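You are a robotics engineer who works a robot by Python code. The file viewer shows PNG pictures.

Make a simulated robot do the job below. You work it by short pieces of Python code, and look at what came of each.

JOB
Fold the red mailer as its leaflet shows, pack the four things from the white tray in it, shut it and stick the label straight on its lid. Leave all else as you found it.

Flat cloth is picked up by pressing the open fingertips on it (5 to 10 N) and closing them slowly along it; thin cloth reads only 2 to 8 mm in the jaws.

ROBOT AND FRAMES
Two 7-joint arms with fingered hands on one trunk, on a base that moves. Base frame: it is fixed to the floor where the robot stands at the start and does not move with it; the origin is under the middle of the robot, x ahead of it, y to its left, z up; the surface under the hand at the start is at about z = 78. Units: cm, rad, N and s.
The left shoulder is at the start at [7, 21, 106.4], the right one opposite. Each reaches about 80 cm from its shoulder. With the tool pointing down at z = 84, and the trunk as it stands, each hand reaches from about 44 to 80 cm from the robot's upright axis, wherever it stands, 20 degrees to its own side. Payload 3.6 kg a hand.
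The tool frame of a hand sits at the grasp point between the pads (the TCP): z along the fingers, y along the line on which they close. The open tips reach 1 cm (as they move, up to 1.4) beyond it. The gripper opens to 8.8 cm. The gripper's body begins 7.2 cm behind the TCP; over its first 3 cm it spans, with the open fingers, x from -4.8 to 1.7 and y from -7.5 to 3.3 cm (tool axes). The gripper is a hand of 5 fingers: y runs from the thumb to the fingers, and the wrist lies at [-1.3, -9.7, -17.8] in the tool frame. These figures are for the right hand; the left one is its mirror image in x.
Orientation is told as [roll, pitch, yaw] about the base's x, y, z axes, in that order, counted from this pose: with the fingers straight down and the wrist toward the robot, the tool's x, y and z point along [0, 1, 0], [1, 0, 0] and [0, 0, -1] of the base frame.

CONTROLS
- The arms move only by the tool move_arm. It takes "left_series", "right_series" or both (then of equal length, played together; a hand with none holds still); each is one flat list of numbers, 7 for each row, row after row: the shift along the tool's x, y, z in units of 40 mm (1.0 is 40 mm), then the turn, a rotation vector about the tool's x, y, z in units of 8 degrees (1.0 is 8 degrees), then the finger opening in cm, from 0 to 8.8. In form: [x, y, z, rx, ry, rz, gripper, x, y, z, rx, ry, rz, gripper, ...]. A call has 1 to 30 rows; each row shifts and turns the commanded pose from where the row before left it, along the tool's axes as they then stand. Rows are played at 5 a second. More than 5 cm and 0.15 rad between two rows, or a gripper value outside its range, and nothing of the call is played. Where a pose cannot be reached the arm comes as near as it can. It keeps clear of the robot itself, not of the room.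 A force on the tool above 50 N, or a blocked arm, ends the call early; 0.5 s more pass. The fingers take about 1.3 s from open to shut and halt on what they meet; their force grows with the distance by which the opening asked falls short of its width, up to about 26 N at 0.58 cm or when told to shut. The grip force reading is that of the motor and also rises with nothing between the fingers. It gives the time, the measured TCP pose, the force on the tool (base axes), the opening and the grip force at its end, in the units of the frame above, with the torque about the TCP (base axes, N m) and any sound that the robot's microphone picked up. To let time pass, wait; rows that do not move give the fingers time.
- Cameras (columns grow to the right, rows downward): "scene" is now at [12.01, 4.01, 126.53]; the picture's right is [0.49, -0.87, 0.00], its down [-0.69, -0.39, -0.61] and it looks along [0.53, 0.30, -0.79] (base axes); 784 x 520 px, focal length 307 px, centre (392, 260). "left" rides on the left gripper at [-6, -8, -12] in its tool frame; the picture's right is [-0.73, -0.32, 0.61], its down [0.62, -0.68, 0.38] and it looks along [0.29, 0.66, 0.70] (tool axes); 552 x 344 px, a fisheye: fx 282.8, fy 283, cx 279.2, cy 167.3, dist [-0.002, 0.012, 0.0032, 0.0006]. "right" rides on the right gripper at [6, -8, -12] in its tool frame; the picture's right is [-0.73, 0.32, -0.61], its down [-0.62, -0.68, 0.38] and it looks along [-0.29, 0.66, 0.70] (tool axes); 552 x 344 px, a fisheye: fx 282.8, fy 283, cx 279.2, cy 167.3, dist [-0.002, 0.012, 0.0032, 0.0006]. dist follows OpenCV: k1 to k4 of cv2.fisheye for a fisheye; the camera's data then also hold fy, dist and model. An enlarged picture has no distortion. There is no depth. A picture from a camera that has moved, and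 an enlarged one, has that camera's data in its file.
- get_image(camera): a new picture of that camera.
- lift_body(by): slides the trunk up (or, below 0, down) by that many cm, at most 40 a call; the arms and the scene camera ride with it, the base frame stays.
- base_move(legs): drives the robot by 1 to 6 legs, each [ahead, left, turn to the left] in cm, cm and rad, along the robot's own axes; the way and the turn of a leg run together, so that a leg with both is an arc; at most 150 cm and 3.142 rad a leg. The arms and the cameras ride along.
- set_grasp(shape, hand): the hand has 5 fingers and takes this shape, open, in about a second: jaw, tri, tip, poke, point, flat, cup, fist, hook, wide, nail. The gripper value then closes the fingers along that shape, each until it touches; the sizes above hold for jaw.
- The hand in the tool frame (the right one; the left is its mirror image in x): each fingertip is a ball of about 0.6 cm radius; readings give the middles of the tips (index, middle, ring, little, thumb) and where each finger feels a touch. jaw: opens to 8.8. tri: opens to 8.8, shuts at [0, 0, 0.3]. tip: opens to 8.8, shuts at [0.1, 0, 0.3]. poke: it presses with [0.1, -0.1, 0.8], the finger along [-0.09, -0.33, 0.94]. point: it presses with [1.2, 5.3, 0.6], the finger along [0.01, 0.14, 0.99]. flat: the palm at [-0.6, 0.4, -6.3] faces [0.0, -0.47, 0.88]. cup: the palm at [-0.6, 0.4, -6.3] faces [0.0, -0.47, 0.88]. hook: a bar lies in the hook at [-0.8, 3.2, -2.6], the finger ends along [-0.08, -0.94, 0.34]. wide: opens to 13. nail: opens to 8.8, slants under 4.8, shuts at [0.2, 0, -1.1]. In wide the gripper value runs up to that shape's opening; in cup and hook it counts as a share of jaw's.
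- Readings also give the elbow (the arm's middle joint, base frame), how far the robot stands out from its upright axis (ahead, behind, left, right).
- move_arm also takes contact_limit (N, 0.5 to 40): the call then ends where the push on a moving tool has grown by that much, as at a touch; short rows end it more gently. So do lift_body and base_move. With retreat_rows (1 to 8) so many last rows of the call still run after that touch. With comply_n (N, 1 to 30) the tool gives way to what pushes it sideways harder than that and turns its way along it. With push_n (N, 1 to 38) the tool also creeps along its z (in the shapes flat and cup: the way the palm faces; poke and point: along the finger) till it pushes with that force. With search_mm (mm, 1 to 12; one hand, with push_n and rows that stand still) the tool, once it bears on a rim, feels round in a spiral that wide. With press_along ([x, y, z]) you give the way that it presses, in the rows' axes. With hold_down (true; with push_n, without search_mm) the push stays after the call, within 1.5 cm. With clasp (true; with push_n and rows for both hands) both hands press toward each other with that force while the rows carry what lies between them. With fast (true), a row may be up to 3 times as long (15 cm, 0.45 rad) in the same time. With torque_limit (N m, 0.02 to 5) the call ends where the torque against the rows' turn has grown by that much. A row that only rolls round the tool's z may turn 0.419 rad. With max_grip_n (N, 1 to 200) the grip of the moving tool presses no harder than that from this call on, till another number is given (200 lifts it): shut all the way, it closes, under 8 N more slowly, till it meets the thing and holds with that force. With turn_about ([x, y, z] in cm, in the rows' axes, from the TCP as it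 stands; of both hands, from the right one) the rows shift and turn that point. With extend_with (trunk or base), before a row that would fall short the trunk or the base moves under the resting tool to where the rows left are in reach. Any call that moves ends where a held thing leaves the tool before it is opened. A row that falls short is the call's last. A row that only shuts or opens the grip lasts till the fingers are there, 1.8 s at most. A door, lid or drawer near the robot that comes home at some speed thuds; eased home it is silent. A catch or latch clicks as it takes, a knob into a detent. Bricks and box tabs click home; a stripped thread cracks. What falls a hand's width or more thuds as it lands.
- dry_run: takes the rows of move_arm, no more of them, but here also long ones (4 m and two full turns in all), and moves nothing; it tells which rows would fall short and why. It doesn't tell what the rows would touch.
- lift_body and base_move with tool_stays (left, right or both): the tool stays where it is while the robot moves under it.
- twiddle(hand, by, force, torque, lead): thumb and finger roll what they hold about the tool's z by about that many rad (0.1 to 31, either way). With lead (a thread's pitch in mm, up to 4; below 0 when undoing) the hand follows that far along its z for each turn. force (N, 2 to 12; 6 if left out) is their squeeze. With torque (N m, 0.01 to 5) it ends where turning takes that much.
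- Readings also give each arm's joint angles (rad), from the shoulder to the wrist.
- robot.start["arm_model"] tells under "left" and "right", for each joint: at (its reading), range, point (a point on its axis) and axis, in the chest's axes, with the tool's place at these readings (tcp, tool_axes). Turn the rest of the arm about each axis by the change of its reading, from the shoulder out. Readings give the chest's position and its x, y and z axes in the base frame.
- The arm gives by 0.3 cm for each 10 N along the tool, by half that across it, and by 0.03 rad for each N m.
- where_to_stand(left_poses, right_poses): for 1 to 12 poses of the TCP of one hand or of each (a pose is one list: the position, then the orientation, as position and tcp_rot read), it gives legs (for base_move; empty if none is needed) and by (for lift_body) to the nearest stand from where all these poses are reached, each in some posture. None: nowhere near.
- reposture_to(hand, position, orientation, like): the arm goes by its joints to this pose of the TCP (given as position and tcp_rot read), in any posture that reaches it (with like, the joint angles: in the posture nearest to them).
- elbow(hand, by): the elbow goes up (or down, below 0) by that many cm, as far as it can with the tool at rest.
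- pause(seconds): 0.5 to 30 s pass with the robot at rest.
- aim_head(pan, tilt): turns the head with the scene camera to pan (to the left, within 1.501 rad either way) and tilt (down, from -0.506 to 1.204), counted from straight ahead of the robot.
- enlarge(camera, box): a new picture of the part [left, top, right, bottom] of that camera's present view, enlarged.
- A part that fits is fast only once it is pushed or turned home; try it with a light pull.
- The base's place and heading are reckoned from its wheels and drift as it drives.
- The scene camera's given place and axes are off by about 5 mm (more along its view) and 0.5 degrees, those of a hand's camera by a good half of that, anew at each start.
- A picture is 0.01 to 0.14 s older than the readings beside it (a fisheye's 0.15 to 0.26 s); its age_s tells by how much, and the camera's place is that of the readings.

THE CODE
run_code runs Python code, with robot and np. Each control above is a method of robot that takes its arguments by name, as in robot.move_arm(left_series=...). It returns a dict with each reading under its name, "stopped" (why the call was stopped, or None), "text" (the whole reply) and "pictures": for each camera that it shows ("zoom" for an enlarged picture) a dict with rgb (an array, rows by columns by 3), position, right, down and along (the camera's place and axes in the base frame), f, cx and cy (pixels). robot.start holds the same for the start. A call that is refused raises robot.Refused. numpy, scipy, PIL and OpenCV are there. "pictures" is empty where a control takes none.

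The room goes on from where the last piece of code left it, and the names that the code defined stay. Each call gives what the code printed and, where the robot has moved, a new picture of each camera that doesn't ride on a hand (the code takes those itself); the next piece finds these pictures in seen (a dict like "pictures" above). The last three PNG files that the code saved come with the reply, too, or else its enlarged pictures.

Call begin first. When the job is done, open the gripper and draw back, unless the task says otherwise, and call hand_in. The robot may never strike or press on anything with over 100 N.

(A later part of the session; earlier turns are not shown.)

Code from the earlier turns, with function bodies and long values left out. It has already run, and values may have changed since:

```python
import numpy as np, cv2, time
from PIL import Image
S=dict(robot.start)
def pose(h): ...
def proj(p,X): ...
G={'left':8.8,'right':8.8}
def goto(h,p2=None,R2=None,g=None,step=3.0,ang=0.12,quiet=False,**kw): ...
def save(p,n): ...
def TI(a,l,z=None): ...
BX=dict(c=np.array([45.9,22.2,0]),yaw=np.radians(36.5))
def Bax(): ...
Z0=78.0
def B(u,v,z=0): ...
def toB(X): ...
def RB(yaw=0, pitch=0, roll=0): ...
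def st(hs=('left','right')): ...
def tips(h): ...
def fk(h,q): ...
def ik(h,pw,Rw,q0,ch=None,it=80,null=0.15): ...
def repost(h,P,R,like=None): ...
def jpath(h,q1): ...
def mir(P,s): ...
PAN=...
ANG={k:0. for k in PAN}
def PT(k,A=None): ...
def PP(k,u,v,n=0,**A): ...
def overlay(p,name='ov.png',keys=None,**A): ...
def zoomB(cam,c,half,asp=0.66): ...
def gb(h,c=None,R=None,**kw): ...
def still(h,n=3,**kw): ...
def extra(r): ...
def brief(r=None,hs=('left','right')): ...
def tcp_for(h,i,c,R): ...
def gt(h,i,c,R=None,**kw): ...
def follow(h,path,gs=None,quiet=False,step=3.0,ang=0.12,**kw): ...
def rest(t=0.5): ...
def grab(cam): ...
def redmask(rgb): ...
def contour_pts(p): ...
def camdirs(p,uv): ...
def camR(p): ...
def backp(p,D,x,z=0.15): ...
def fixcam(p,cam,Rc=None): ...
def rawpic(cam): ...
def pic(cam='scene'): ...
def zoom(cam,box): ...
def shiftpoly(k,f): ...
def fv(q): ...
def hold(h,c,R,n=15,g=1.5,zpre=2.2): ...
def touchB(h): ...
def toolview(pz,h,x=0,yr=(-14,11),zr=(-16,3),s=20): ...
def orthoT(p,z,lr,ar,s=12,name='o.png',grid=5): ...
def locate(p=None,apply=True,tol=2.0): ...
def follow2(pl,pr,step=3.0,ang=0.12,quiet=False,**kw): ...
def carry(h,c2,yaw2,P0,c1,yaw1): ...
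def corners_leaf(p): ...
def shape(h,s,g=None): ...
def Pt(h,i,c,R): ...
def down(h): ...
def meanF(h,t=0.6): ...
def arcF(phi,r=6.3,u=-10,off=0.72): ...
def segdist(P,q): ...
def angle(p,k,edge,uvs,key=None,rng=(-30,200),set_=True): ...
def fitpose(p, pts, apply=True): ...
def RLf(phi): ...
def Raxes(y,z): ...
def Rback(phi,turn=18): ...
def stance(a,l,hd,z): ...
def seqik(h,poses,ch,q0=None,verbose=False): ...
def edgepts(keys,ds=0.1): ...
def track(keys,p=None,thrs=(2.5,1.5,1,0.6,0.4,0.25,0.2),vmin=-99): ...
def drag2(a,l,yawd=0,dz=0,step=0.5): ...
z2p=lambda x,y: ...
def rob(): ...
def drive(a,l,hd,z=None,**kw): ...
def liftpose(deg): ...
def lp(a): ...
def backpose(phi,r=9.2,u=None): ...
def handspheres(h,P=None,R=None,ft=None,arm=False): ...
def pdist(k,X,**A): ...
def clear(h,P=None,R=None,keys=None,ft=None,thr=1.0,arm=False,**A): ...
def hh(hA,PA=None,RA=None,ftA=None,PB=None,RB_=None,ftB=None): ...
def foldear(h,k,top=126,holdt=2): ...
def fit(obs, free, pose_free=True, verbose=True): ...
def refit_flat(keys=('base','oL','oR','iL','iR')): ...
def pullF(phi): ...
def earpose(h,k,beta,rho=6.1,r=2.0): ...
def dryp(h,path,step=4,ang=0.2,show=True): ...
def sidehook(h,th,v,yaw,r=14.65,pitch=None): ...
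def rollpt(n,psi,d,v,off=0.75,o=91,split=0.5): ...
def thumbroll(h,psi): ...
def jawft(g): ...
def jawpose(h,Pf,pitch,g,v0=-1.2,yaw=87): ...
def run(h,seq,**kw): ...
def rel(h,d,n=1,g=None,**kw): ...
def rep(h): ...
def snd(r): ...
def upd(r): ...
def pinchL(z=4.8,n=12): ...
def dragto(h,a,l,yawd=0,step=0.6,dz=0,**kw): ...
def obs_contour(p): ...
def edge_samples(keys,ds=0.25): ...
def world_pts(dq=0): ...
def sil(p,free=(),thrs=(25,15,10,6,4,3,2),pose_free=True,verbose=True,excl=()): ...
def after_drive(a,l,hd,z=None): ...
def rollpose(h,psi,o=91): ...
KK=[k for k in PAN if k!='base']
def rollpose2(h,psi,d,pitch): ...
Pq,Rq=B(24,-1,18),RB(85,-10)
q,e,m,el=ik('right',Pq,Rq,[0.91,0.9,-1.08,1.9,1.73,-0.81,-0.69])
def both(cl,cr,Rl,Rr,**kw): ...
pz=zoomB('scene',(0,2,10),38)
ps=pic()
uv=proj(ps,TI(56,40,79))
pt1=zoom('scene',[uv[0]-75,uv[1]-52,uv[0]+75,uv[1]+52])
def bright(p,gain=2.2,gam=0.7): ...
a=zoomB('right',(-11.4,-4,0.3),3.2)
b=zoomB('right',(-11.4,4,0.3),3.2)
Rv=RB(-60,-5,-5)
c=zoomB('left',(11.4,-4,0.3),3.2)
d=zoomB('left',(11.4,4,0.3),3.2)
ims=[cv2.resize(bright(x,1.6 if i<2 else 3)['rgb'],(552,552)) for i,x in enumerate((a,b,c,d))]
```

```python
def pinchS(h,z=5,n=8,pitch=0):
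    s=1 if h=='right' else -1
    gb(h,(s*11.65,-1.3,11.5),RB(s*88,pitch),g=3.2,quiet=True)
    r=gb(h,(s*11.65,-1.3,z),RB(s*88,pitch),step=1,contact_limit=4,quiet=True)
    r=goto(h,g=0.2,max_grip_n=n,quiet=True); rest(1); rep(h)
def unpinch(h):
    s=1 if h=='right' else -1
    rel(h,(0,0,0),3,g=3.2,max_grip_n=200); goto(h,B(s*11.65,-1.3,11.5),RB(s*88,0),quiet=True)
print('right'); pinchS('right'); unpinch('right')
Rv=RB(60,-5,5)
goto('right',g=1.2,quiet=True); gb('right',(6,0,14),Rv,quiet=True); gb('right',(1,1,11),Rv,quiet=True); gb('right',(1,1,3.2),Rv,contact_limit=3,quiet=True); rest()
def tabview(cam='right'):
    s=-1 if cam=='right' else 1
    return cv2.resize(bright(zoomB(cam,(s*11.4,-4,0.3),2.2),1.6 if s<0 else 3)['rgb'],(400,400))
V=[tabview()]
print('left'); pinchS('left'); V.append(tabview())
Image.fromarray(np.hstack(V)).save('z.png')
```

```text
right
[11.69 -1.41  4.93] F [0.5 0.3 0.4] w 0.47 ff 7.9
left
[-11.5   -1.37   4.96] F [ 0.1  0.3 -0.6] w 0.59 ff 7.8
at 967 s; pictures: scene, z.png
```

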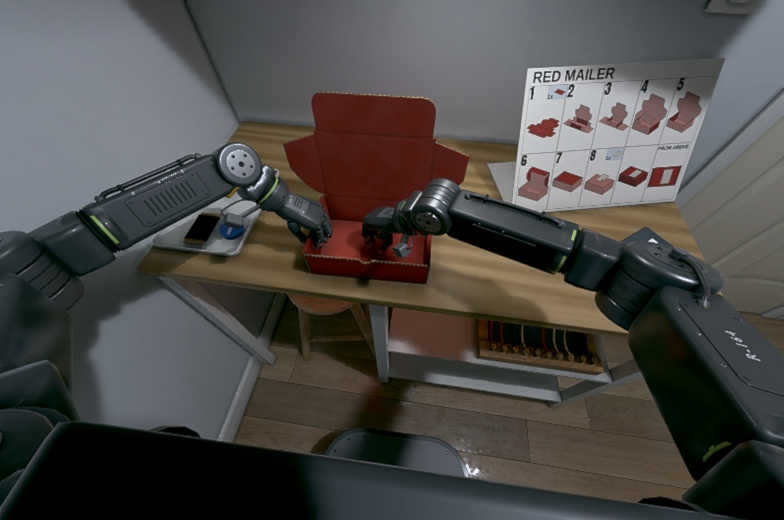

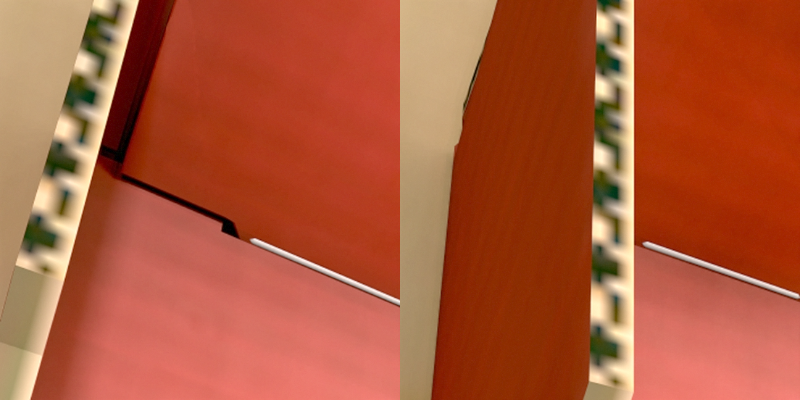

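```python
rel('left',(0,0,0),3,g=3.4,max_grip_n=200)
follow2([(pose('left')[0]+[0,0,7],pose('left')[1]),(B(-20,-3,16),RB(-70,-10))],[(pose('right')[0]+[0,0,8],pose('right')[1]),(B(20,-3,16),RB(60,-10))],quiet=True); rest()
BX['c']=B(0,2,0)-[0,0,Z0]; BX['yaw']+=np.radians(4)
pz=zoomB('scene',(0,2,10),38); sil(pz,['K']); overlay(pz,'z0.png')
Rv=RB(55,-5,5)
gb('right',(6,0,14),Rv,quiet=True); gb('right',(0.5,1.3,11),Rv,quiet=True); hold('right',(0.5,1.3),Rv,14,g=1.2,zpre=2.6); rest()
V=[tabview()]
pinchS('left',z=3.2,n=20,pitch=-6); V.append(tabview())
Image.fromarray(np.hstack(V)).save('z.png')
```

```text
sil n 417 rms 0.9 T [47.54  1.71] yaw 2.4 {'K': 87.6}
   STOP: stopped in row 9 (right hand): the force on the tool changed by as much as was asked; the commanded pose now lies on the row's line, as far along as t
R B [0.51 1.36 1.42] yaw,pitch,roll [54.8 -4.9  4.9] F(B) [ 0.6 -0.3  0.9] w 1.12 q [ 1.11  0.26 -1.46  1.37  1.1  -0.73  0.17] elbowT [ 30. -35. 100.]
    left_mean force : [-0.12, 0.19, 0.0]
    right_mean force : [0.21, -2.97, 12.17]
    right_still pressing with : 14
    right_touch : [None, None, None, None, [0.16, -1.48, 0.99]]
R B [0.48 1.32 1.25] yaw,pitch,roll [54.8 -4.9  4.9] F(B) [ 2.8 -1.2 14. ] w 1.37 q [ 1.1   0.25 -1.46  1.35  1.11 -0.73  0.16] elbowT [ 30. -35. 100.]
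[-11.6   -1.16   3.1 ] F [ 0.5 -0.5  0.6] w 0.57 ff 16.3
at 989 s; pictures: scene, z0.png, z.png
```

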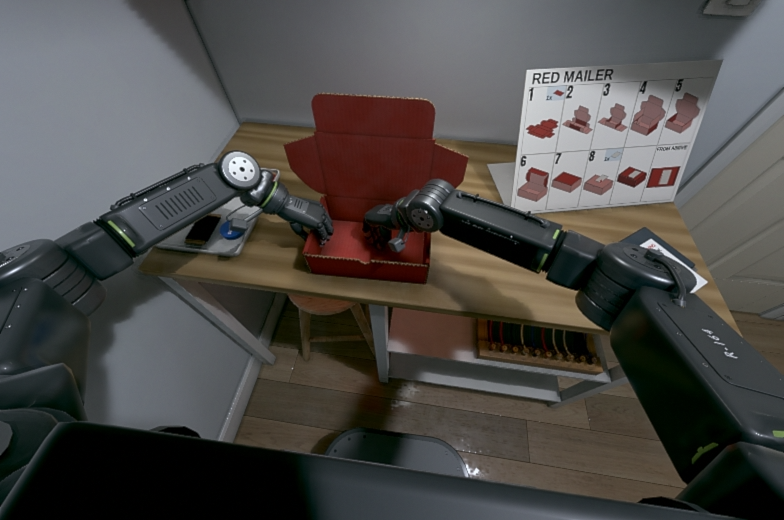

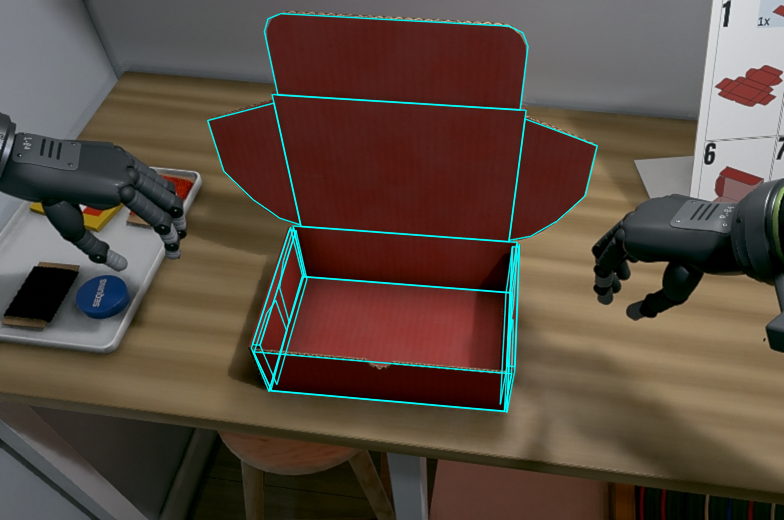

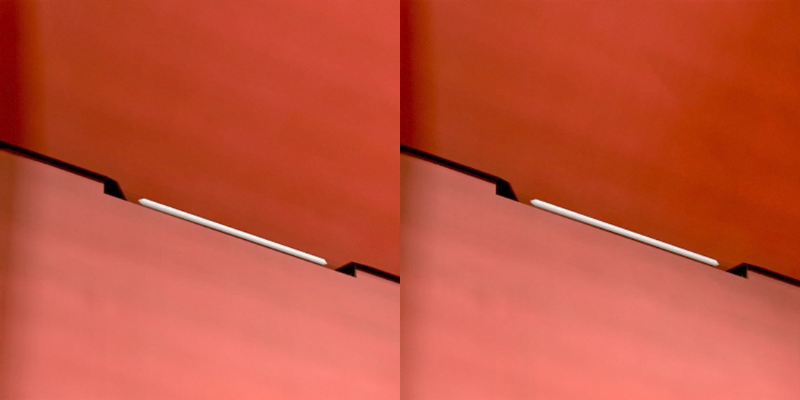

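```python
V=[]
for i in range(3):
    t=pose('left')[1].T@np.array([0,0,-0.13])/4/3
    r=upd(robot.move_arm(left_series=[float(t[0]),float(t[1]),float(t[2]),0.2,0,0,0.2]*3,max_grip_n=24)); rest(1); st(('left',)); V.append(tabview())
Image.fromarray(np.hstack(V)).save('z.png')
```

```text
L B [-11.57  -1.18   3.05] yaw,pitch,roll [-88.   -1.2   0.3] F(B) [0.6 1.5 2.8] w 0.52 q [ 0.97  0.91 -1.16  1.48  1.83 -1.13 -1.18] elbowT [ 19.  34. 103.]
L B [-11.54  -1.25   2.96] yaw,pitch,roll [-88.3   3.4   0.1] F(B) [-0.6 -0.4  2.7] w 0.52 q [ 1.    0.89 -1.2   1.5   1.75 -1.15 -1.1 ] elbowT [ 20.  35. 103.]
L B [-11.53  -1.17   2.9 ] yaw,pitch,roll [-88.2   8.3   0.3] F(B) [-0.6 -0.4  4.9] w 0.48 q [ 1.04  0.87 -1.24  1.52  1.66 -1.18 -1.02] elbowT [ 21.  34. 104.]
at 996 s; pictures: scene, z.png
```

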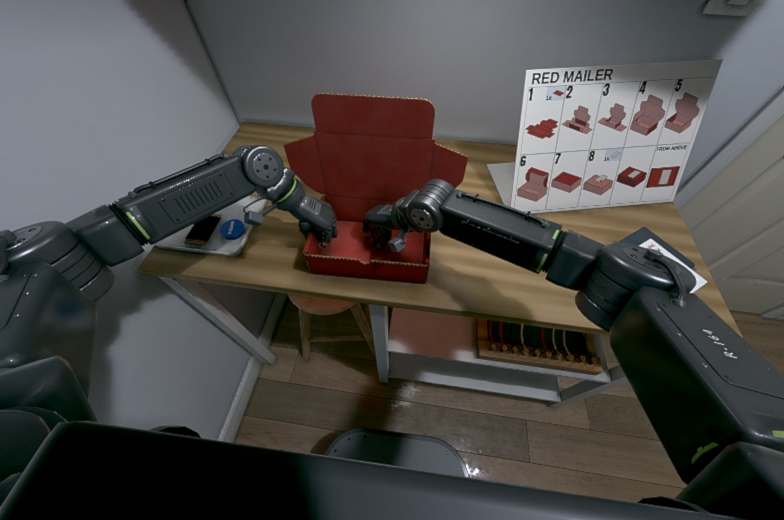

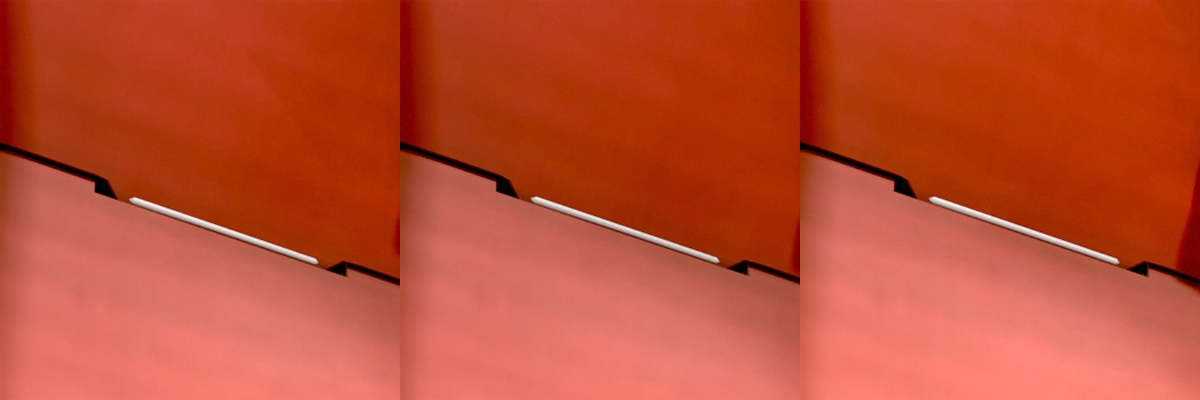

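```python
rel('left',(0,0,0),3,g=3.2,max_grip_n=200); goto('left',B(-11.65,-1.3,11.5),RB(-88,0),quiet=True); rest()
V=[tabview()]
goto('left',g=1.2,quiet=True); Rt=RB(-88,-8); print(S['left_fingertips'])
gt('left',1,(-11.3,0,9.2),Rt,quiet=True)
r=gt('left',1,(-11.3,0,8.0),Rt,step=0.15,contact_limit=3); print(tips('left'),touchB('left'))
for n in (12,24):
    r=still('left',8,push_n=n,press_along=down('left')); brief(r,('left',)); V.append(tabview())
Image.fromarray(np.hstack(V)).save('z.png'); save(zoomB('scene',(-11,-4,6),7),'z1.png')
```

```text
[[-0.48, 0.97, 0.3], [0.81, 1.12, 0.29], [2.35, 1.27, -0.05], [3.61, 1.4, -0.95], [0.03, -0.69, 0.13]]
    left_touch : [[-0.39, 0.77, 0.49], [0.88, 0.99, 0.79], None, None, None]
    right_still pressing with : 14
    right_touch : [None, None, None, None, [0.11, -1.47, 0.96]]
   STOP: stopped in row 9 (left hand): the force on the tool changed by as much as was asked; the commanded pose now lies on the row's line, as far along as th
L B [-12.5   -0.86   8.49] yaw,pitch,roll [-88.   -7.9  -0.2] F(B) [ 1.5 -0.4  2.2] w 1.11 q [ 0.97  0.95 -1.05  1.48  1.96 -1.22 -1.21] elbowT [ 19.  36. 104.]
[[-11.27  -1.29   8.37]
 [-11.26   0.03   8.39]
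 [-11.33   1.53   8.7 ]
 [-11.36   2.79   9.61]
 [-13.78  -0.97   8.06]] [array([-11.65,  -1.22,   8.11]), array([-11.44,   0.05,   7.84]), None, None, None]
    left_mean force : [1.58, -2.66, 3.69]
    left_touch : [[-0.47, 0.7, 0.3], [1.01, 0.8, 0.35], [2.37, 0.9, -0.01], None, None]
    right_mean force : [0.05, -2.64, 14.03]
    right_still pressing with : 14
    right_touch : [None, None, None, None, [0.05, -1.33, 0.96]]
L B [-12.14  -0.89   7.36] yaw,pitch,roll [-88.3  -7.8  -0.1] F(B) [4.7 0.9 2.9] w 1.05 q [ 0.96  0.94 -1.05  1.47  1.96 -1.2  -1.23] elbowT [ 19.  36. 103.]
    left_mean force : [2.81, -5.33, 3.84]
    left_touch : [[-0.51, 0.68, 0.31], [0.99, 0.68, 0.24], [2.3, 0.84, -0.04], [3.45, 0.98, -1.06], None]
    right_mean force : [0.17, -1.85, 14.34]
    right_still pressing with : 14
    right_touch : [None, None, None, None, [0.08, -1.58, 0.93]]
L B [-12.34  -0.91   4.27] yaw,pitch,roll [-88.4  -7.9  -0.2] F(B) [6.5 0.3 3.8] w 1.01 q [ 0.91  0.91 -1.06  1.42  1.94 -1.17 -1.29] elbowT [ 19.  35. 102.]
at 1010 s; pictures: scene, z.png, z1.png
```

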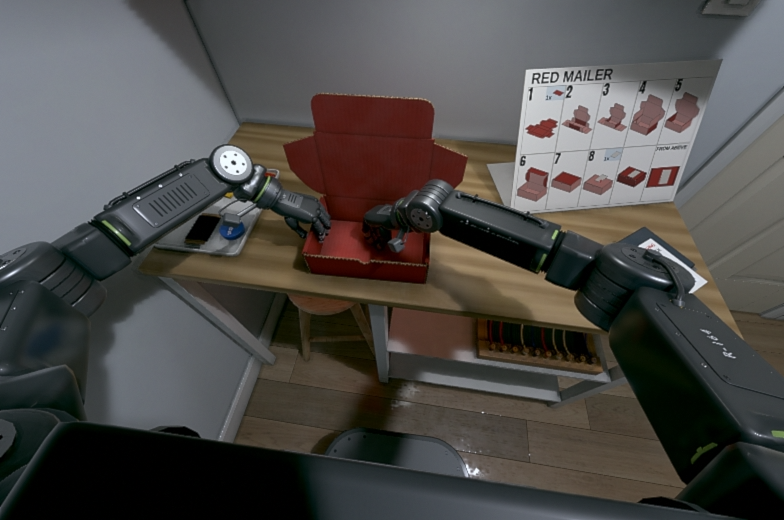

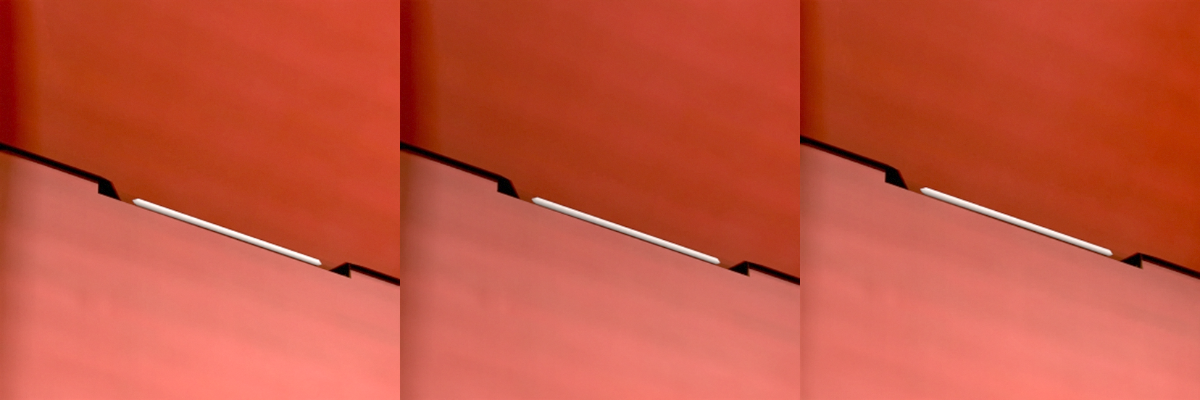

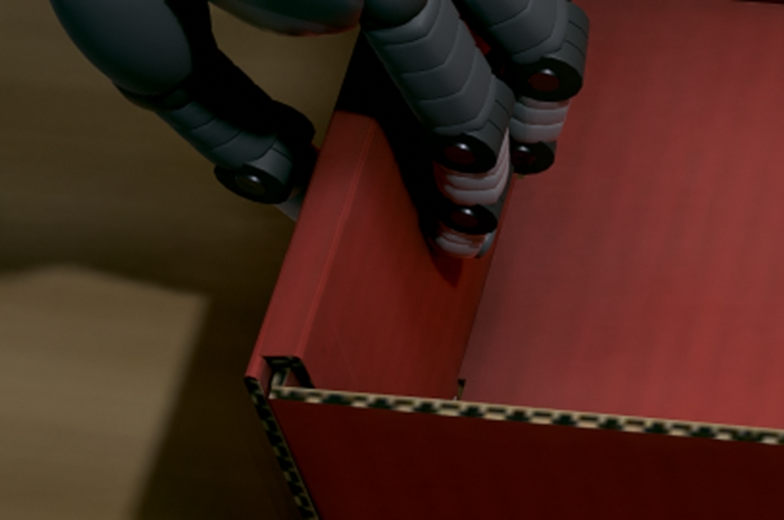

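```python
import inspect
print(st())
print(BX, ANG)
```

```text
L B [-12.34  -0.91   4.27] yaw,pitch,roll [-88.4  -7.9  -0.2] F(B) [6.5 0.3 3.8] w 1.01 q [ 0.91  0.91 -1.06  1.42  1.94 -1.17 -1.29] elbowT [ 19.  35. 102.]
R B [0.44 1.35 1.37] yaw,pitch,roll [55.2 -5.   5.3] F(B) [ 1.2 -0.1 13.8] w 1.54 q [ 1.1   0.24 -1.46  1.34  1.13 -0.72  0.14] elbowT [ 30. -34. 100.]
None
{'c': array([42.53, 21.3 ,  0.  ]), 'yaw': np.float64(0.4703591579198922)} {'base': 0.0, 'F': 87, 'K': np.float64(87.57202859900116), 'lid': np.float64(0.7010656277227515), 'tuck': 0.0, 'eFR': 90, 'eKR': 90, 'oR': 90, 'sR': 90, 'iR': 90, 'dR': 0.0, 'eFL': 90, 'eKL': 90, 'oL': 90, 'sL': 90, 'iL': 90, 'dL': 0.0}
at 1010 s; pictures: none, as the robot has not moved
```

```python
rel('left',(0,0,0),3,3.2)
rel('left',(0,0,8),4,3.2,contact_limit=8)
print(st())
```

```text
L B [-12.39  -1.04  12.05] yaw,pitch,roll [-88.4  -7.9  -0.1] F(B) [-0.9 -0.4 -0.3] w 3.08 q [ 1.01  0.97 -1.    1.53  1.96 -1.28 -1.14] elbowT [ 19.  36. 105.]
R B [0.25 1.29 1.49] yaw,pitch,roll [55.2 -5.1  5.3] F(B) [ 1.5 -1.5 14.2] w 1.17 q [ 1.1   0.25 -1.46  1.34  1.13 -0.72  0.14] elbowT [ 30. -34. 100.]
None
at 1016 s; pictures: scene
```

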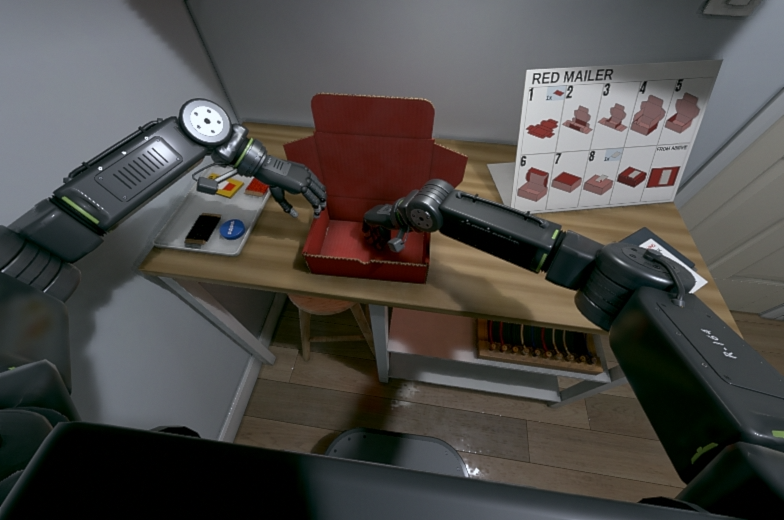

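```python
rel('right',(0,0,2),2,1.2,contact_limit=20)
rel('right',(0,0,12),5,1.2)
rel('right',(10,-4,2),4,1.2)
rel('left',(-6,-2,4),3,3.2)
print(st())
pz=zoomB('scene',(0,2,10),38); sil(pz,['K']); overlay(pz,'ov.png')
pz2=zoomB('scene',(0,0,3),17); save(pz2,'z2.png')
```

```text
L B [-18.28  -3.17  15.95] yaw,pitch,roll [-88.4  -7.9  -0.2] F(B) [-0.3 -0.3 -0.6] w 3.08 q [ 1.12  1.15 -1.08  1.57  2.12 -1.34 -1.22] elbowT [ 16.  39. 109.]
R B [10.39 -2.75 16.67] yaw,pitch,roll [55.2 -5.1  5.1] F(B) [ 0.6 -0.2 -0.3] w 1.23 q [ 1.29  0.64 -1.31  1.88  1.3  -0.98  0.26] elbowT [ 29. -46. 108.]
None
sil n 384 rms 1.1 T [47.52  2.01] yaw 1.8 {'K': 87.5}
at 1022 s; pictures: scene, ov.png, z2.png
```

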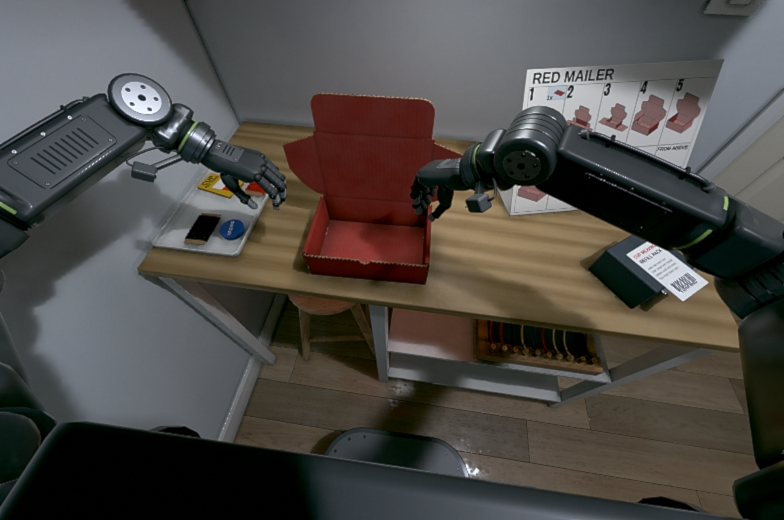

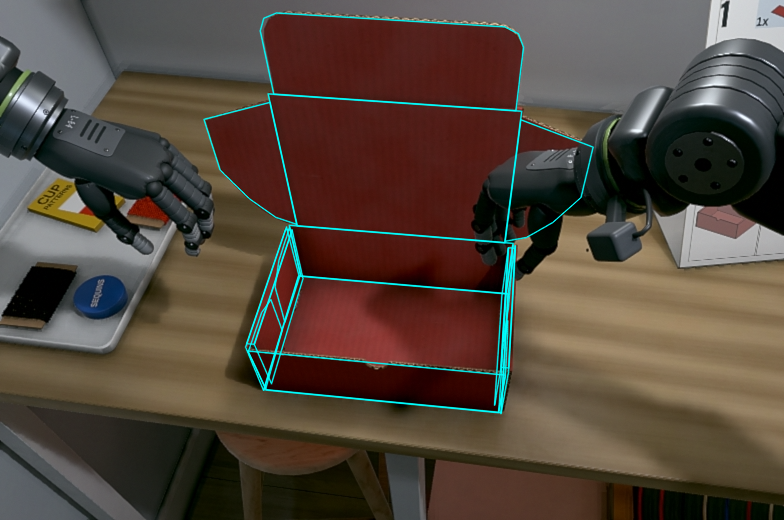

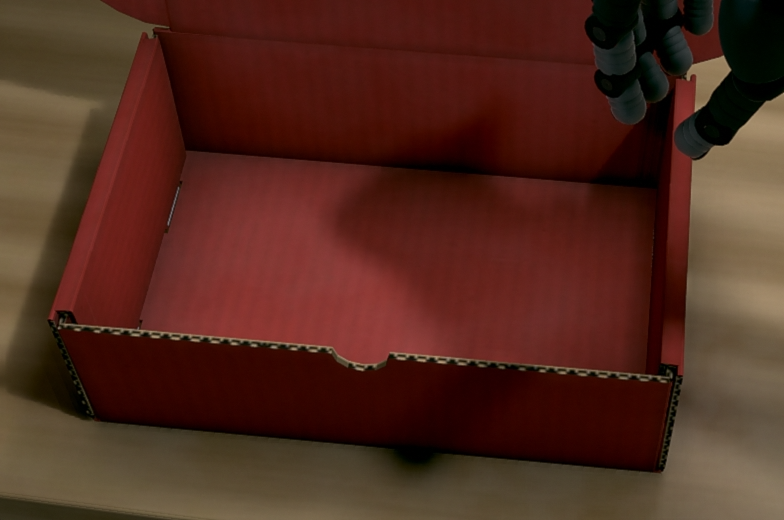

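```python
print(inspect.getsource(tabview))
pl=pic('left'); pr=pic('right')
Image.fromarray(np.vstack([pl['rgb'],pr['rgb']])).save('h.png')
za=zoomB('right',(-11.3,0,1),8); zb=zoomB('left',(11.3,0,1),8)
Image.fromarray(bright(za['rgb']) if True else za['rgb']).save('za.png')
Image.fromarray(bright(zb['rgb'])).save('zb.png')
```

```text
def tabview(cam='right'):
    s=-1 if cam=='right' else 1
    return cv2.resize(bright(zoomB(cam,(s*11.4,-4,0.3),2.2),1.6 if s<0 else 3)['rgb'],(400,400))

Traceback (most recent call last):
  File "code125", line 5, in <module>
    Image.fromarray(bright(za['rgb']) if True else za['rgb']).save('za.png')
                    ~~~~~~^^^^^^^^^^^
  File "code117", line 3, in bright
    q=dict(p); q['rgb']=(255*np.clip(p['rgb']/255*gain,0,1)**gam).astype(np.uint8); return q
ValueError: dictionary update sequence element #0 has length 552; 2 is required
at 1022 s; pictures: h.png
```

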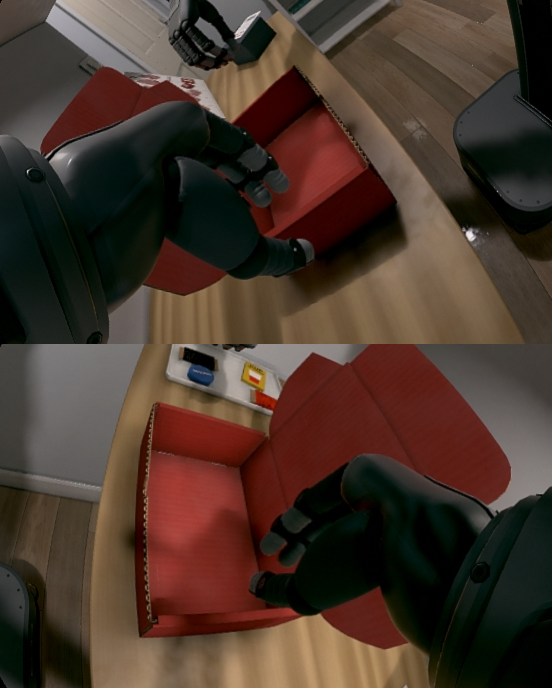

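```python
za=zoomB('right',(-11.3,0,1),7); zb=zoomB('left',(11.3,0,1),7)
save(bright(za,1.3),'za.png'); save(bright(zb,2.5),'zb.png')
zs=zoomB('scene',(-11.3,0,1),7); save(bright(zs,1.5),'zs.png')
```

```text
at 1022 s; pictures: za.png, zb.png, zs.png
```

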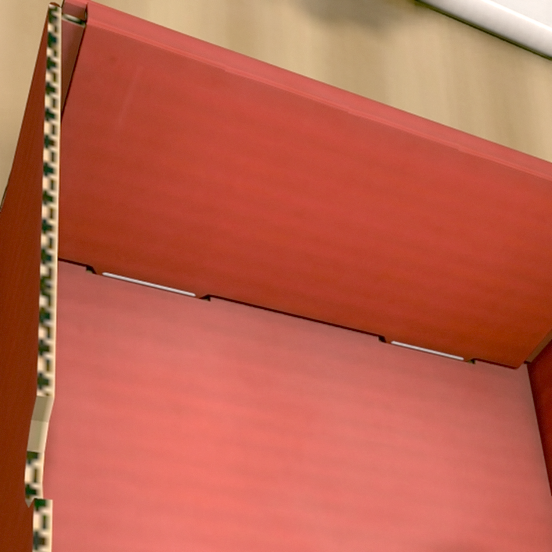

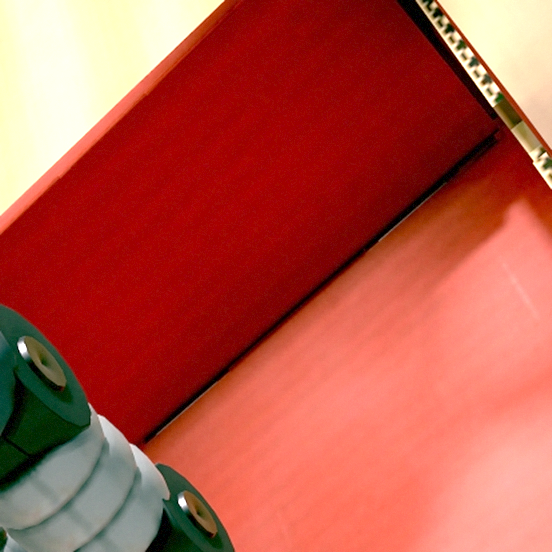

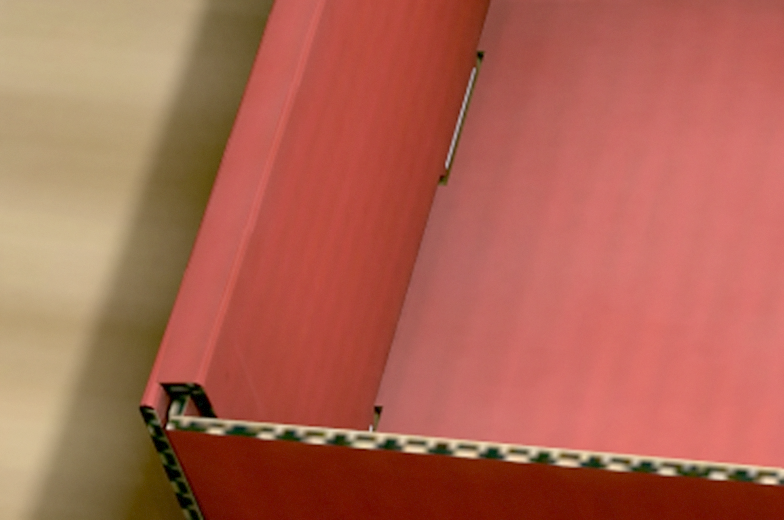

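```python
gb('left',(-19,-2,15),RB(-88,-20,0))
shape('left','flat')
print([k for k in S if 'left' in k])
print(S['text'] if 'text' in S else '')
```

```text
L B [-18.97  -2.06  15.09] yaw,pitch,roll [-87.7 -20.   -0.1] F(B) [ 0.2  0.9 -1. ] w 3.08 q [ 1.02  1.12 -1.02  1.38  2.31 -1.37 -1.43] elbowT [ 16.  38. 107.]
['left_position', 'left_tcp_rot', 'left_ft_force', 'left_ft_torque', 'left_width', 'left_finger_force', 'left_shape', 'left_fingertips', 'left_joint angles', 'left_elbow', 'trunk travel left (down, up)', "left joints allow a turn about the tool's z of", 'left_mean force', 'stopped in row 14 (left hand)', 'left_still pressing with', 'left_touch', 'stopped in row 7 (left hand)', 'stopped in row 3 (left hand)', 'stopped in row 11 (left hand)', 'stopped in row 2 (left hand)', 'stopped in row 6 (left hand)', 'stopped in row 8 (left hand)', 'stopped in row 9 (left hand)']
clock: 0.0
left_position: [38.01, 43.1, 90.02]
left_tcp_rot: [0.0, 0.002, -0.001]
left_ft_force: [0.1, 0.0, 0.6]
left_ft_torque: [0.03, 0.02, 0.0]
left_width: 8.76
left_finger_force: 0.1
left_shape: jaw
left_fingertips: [[-0.49, 4.85, 0.29], [0.92, 4.95, 0.32], [2.31, 4.97, -0.04], [3.7, 4.82, -1.6], [0.0, -4.97, 0.11]]
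left_joint angles: [-0.55, 1.098, 0.895, 2.236, 1.225, -1.414, 0.276]
left_elbow: [2.5, 49.43, 95.46]
right_position: [56.76, 3.96, 95.65]
right_tcp_rot: [0.0, 0.002, 0.0]
right_ft_force: [0.2, 0.8, 0.4]
right_ft_torque: [0.0, 0.01, 0.01]
right_width: 8.78
right_finger_force: 0.0
right_shape: jaw
right_fingertips: [[0.51, 4.86, 0.23], [-0.77, 5.04, 0.3], [-2.35, 4.97, 0.01], [-3.6, 4.73, -1.56], [-0.03, -5.08, 0.11]]
right_joint angles: [1.803, 0.22, -1.639, 1.548, -1.976, 1.41, -1.766]
right_elbow: [36.84, -24.56, 113.14]
trunk travel left (down, up): [-60.0, 34.0]
robot x, y, heading: [0.13, -0.19, 0.003]
stands out: [63.1, 26.7, 56.3, 30.6]
chest position: [0.26, 0.13, 106.47]
chest axes: [[1.0, 0.0, -0.0022], [0.0, 1.0, -0.0016], [0.0022, 0.0016, 1.0]]
head pan, tilt: [0.517, 0.908]
at 1024 s; pictures: scene
```

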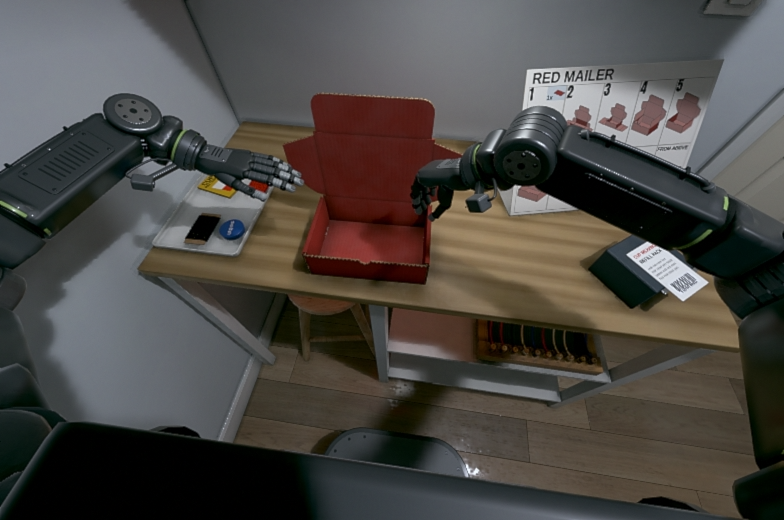

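```python
print(S['left_fingertips']); print(tips('left').round(1))
for pit in (-10,-15,-20,-25):
    R=RB(-88,pit,0); ft=np.array(S['left_fingertips'])
    print(pit,(Bax().T@R@ft.T).T.round(1).tolist(), 'palm',(Bax().T@R@[0.6,0.4,-6.3]).round(1),'cam',(Bax().T@R@[-6,-8,-12]).round(1))
z=zoomB('scene',(-17,-2,17),12); save(bright(z,1.5),'z.png')
```

```text
[[-0.99, 7.94, -1.93], [0.87, 8.73, -1.34], [2.7, 7.9, -1.75], [4.47, 5.86, -2.65], [-3.74, 4.55, -3.86]]
[[-12.1  -2.8  19.6]
 [-11.3  -0.9  19.3]
 [-12.3   0.9  19.4]
 [-14.6   2.6  19.5]
 [-15.9  -5.7  20.2]]
-10 [[7.5, -0.7, 3.3], [8.3, 1.2, 2.8], [7.4, 3.0, 3.1], [5.2, 4.7, 3.6], [3.9, -3.6, 4.6]] palm [-0.7  0.6  6.3] cam [-9.7 -6.3 10.4]
-15 [[7.2, -0.7, 3.9], [8.1, 1.2, 3.6], [7.1, 2.9, 3.7], [4.8, 4.6, 4.1], [3.5, -3.6, 4.9]] palm [-1.3  0.6  6.2] cam [-10.6  -6.4   9.5]
-20 [[6.8, -0.8, 4.5], [7.7, 1.1, 4.2], [6.7, 2.9, 4.3], [4.4, 4.6, 4.5], [3.1, -3.6, 5.2]] palm [-1.8  0.5  6.1] cam [-11.4  -6.4   8.5]
-25 [[6.4, -0.8, 5.1], [7.3, 1.1, 4.9], [6.3, 2.9, 4.9], [4.0, 4.6, 4.9], [2.6, -3.7, 5.4]] palm [-2.3  0.5  5.9] cam [-12.1  -6.4   7.5]
at 1024 s; pictures: z.png
```

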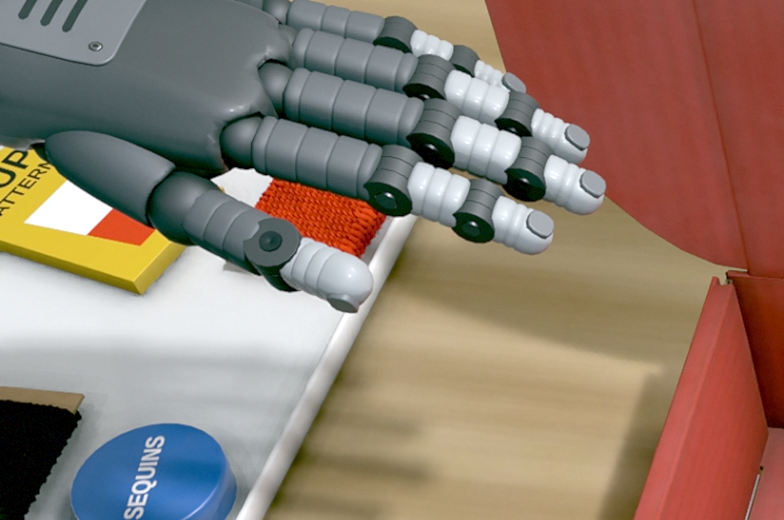

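```python
t0=tabview('right')
R=RB(-88,-23,0)
print(dryp('left',[(B(-16.2,-2,8),R),(B(-16.2,-2,2.5),R)]))
gb('left',(-16.2,-2,6),R,contact_limit=6)
gb('left',(-16.2,-2,2.0),R,step=0.3,contact_limit=4)
print(tips('left').round(1), touchB('left'))
t1=tabview('right')
Image.fromarray(np.hstack([t0,t1])).save('t.png')
z=zoomB('right',(-11.3,0,5),9); save(bright(z,1.3),'z.png')
```

```text
4 every row is in reach
True
L B [-16.3   -1.89   5.95] yaw,pitch,roll [-87.8 -22.8   0.2] F(B) [-0.3  0.4 -0.5] w 0.0 q [ 0.86  1.   -1.04  1.28  2.33 -1.25 -1.61] elbowT [ 16.  37. 103.]
    left_touch : [None, None, None, [4.58, 6.32, -2.81], None]
   STOP: stopped in row 14 (left hand): the force on the tool changed by as much as was asked; the commanded pose now lies on the row's line, as far along as t
L B [-16.16  -2.05   2.78] yaw,pitch,roll [-88.5 -23.8   0.4] F(B) [-0.2  0.1  1.8] w 0.0 q [ 0.81  0.95 -1.03  1.19  2.33 -1.26 -1.7 ] elbowT [ 17.  35. 102.]
[[ -9.6  -2.9   8. ]
 [ -8.7  -1.    7.8]
 [ -9.5   0.8   8.2]
 [-11.7   2.6   8.3]
 [-13.4  -5.4   8.2]] [None, None, None, array([-11.65,   2.63,   7.93]), None]
at 1032 s; pictures: scene, t.png, z.png
```

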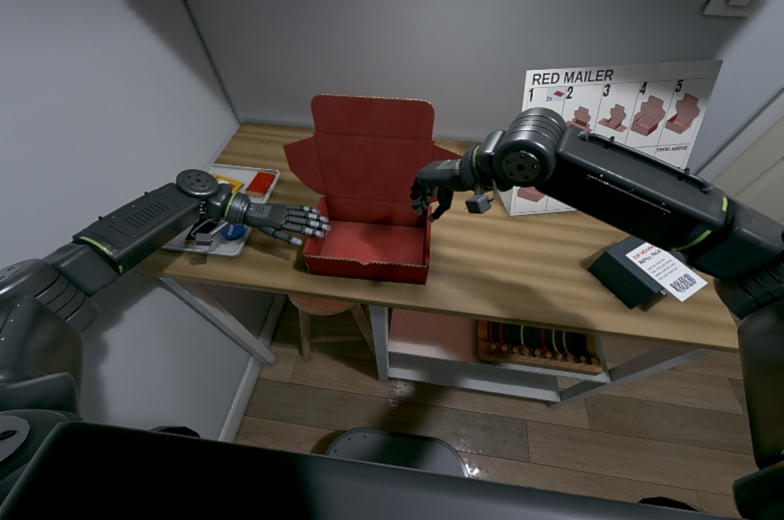

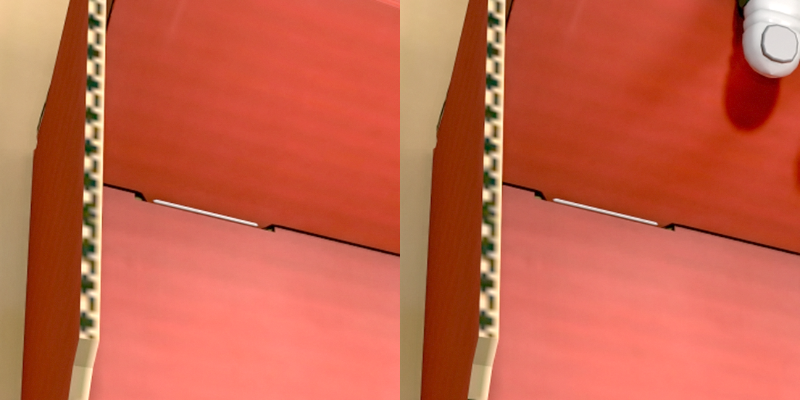

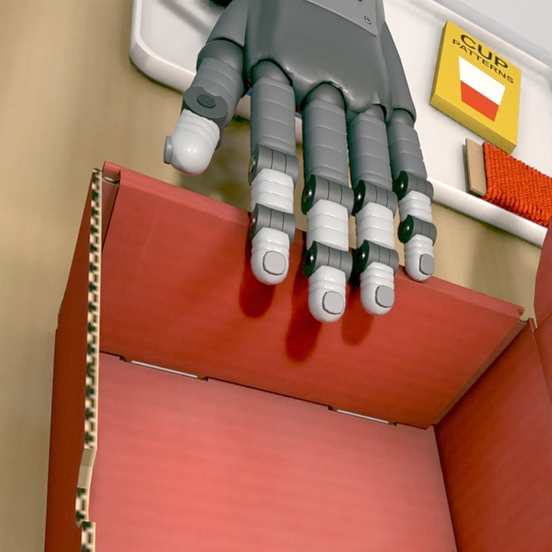

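```python
ts=[]
for i in range(8):
    rel('left',(0,0,-0.25),1); still('left',2)
    F=Bax().T@np.array(S['left_ft_force']); print(i,toB(pose('left')[0]).round(2),F.round(1),tips('left')[:4,2].round(2))
    if i%2==1: ts.append(tabview('right'))
    if F[2]>16: break
ts.append(tabview('right'))
Image.fromarray(np.hstack(ts[-3:])).save('t.png')
z=zoomB('right',(-11.3,0,5),9); save(bright(z,1.3),'z.png')
```

```text
0 [-16.05  -1.96   2.7 ] [-0.9 -0.3  4.4] [7.87 7.74 7.83 8.15]
1 [-16.15  -1.98   2.68] [ 0.  -0.4  8.2] [7.81 7.77 7.81 8.18]
2 [-16.23  -1.83   2.58] [-0.4  0.2 10.8] [7.79 7.72 8.05 8.16]
3 [-16.16  -1.89   2.63] [ 0.4  0.1 16.5] [7.91 7.88 7.93 8.11]
at 1039 s; pictures: scene, t.png, z.png
```

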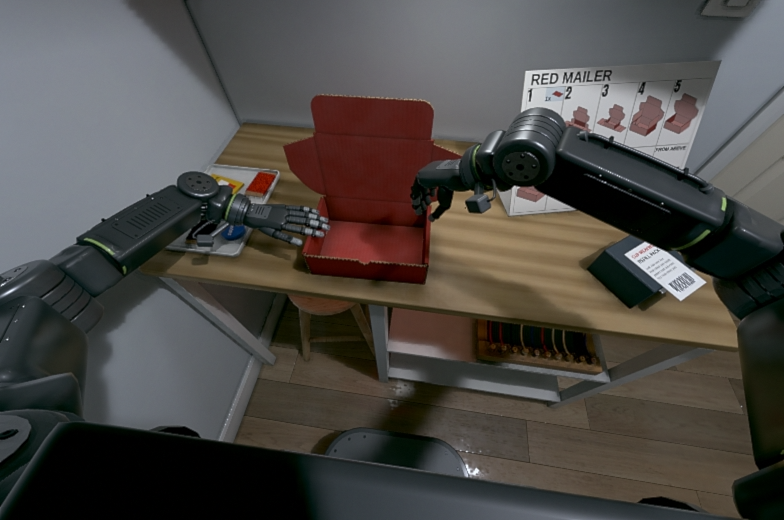

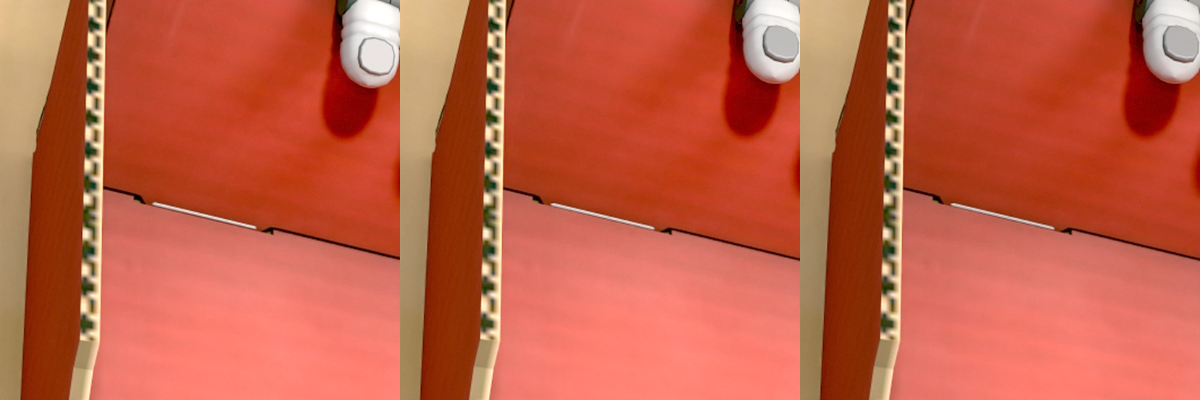

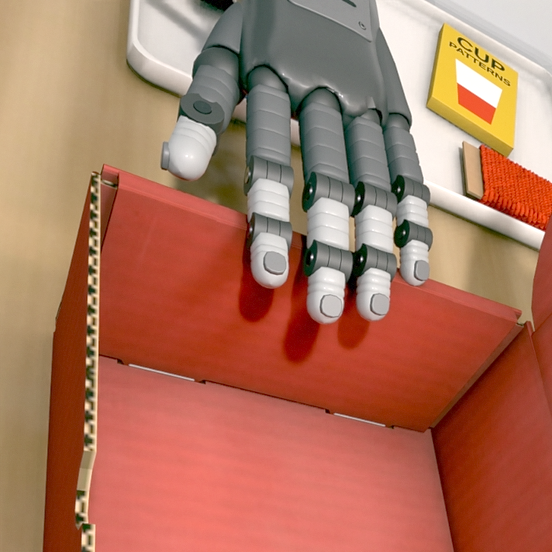

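```python
rel('left',(0,0,9),4)
gb('left',(-19,-8,17),RB(-60,-10,0))
shape('left','jaw',6)
print(PAN['dL'][3], PAN['tuck'][3], PAN['lid'][3])
def zoomT(cam,c,half):
    return zoomB(cam,toB(TI(*c)),half)
gb('left',(-17,-14,26),RB(-45,-10,0))
z=zoomT('scene',(55,39,79),20); save(z,'z.png')
orthoT(z,1.0,(54,26),(38,73),s=22,name='o.png')
```

```text
L B [-18.98  -7.98  16.81] yaw,pitch,roll [-59.8 -10.1   0.1] F(B) [0.4 0.3 0.1] w 0.01 q [ 0.93  1.51 -1.01  2.    2.04 -0.84 -0.78] elbowT [  6.  42. 113.]
[(-10.9, 15.501342281879195), (-13, 16.256375838926175), (-15.3, 18.471140939597316), (-17.45, 21.79328859060403), (-17.45, 27.33020134228188), (-10.9, 29.49463087248322)] [(-10.4, 30.3), (-10.4, 35.72867647058823), (-9.9, 36.743382352941175), (-8.8, 37.2), (8.8, 37.2), (9.9, 36.743382352941175), (10.4, 35.72867647058823), (10.4, 30.3)] [(-10.9, 15.3), (-10.9, 30.3), (10.9, 30.3), (10.9, 15.3)]
L B [-17.22 -13.87  25.96] yaw,pitch,roll [-44.8 -10.2  -0.2] F(B) [0.1 0.  0. ] w 6.03 q [ 1.02  1.78 -0.85  2.35  1.92 -0.81 -0.21] elbowT [ -1.  42. 118.]
at 1045 s; pictures: scene, z.png, o.png
```

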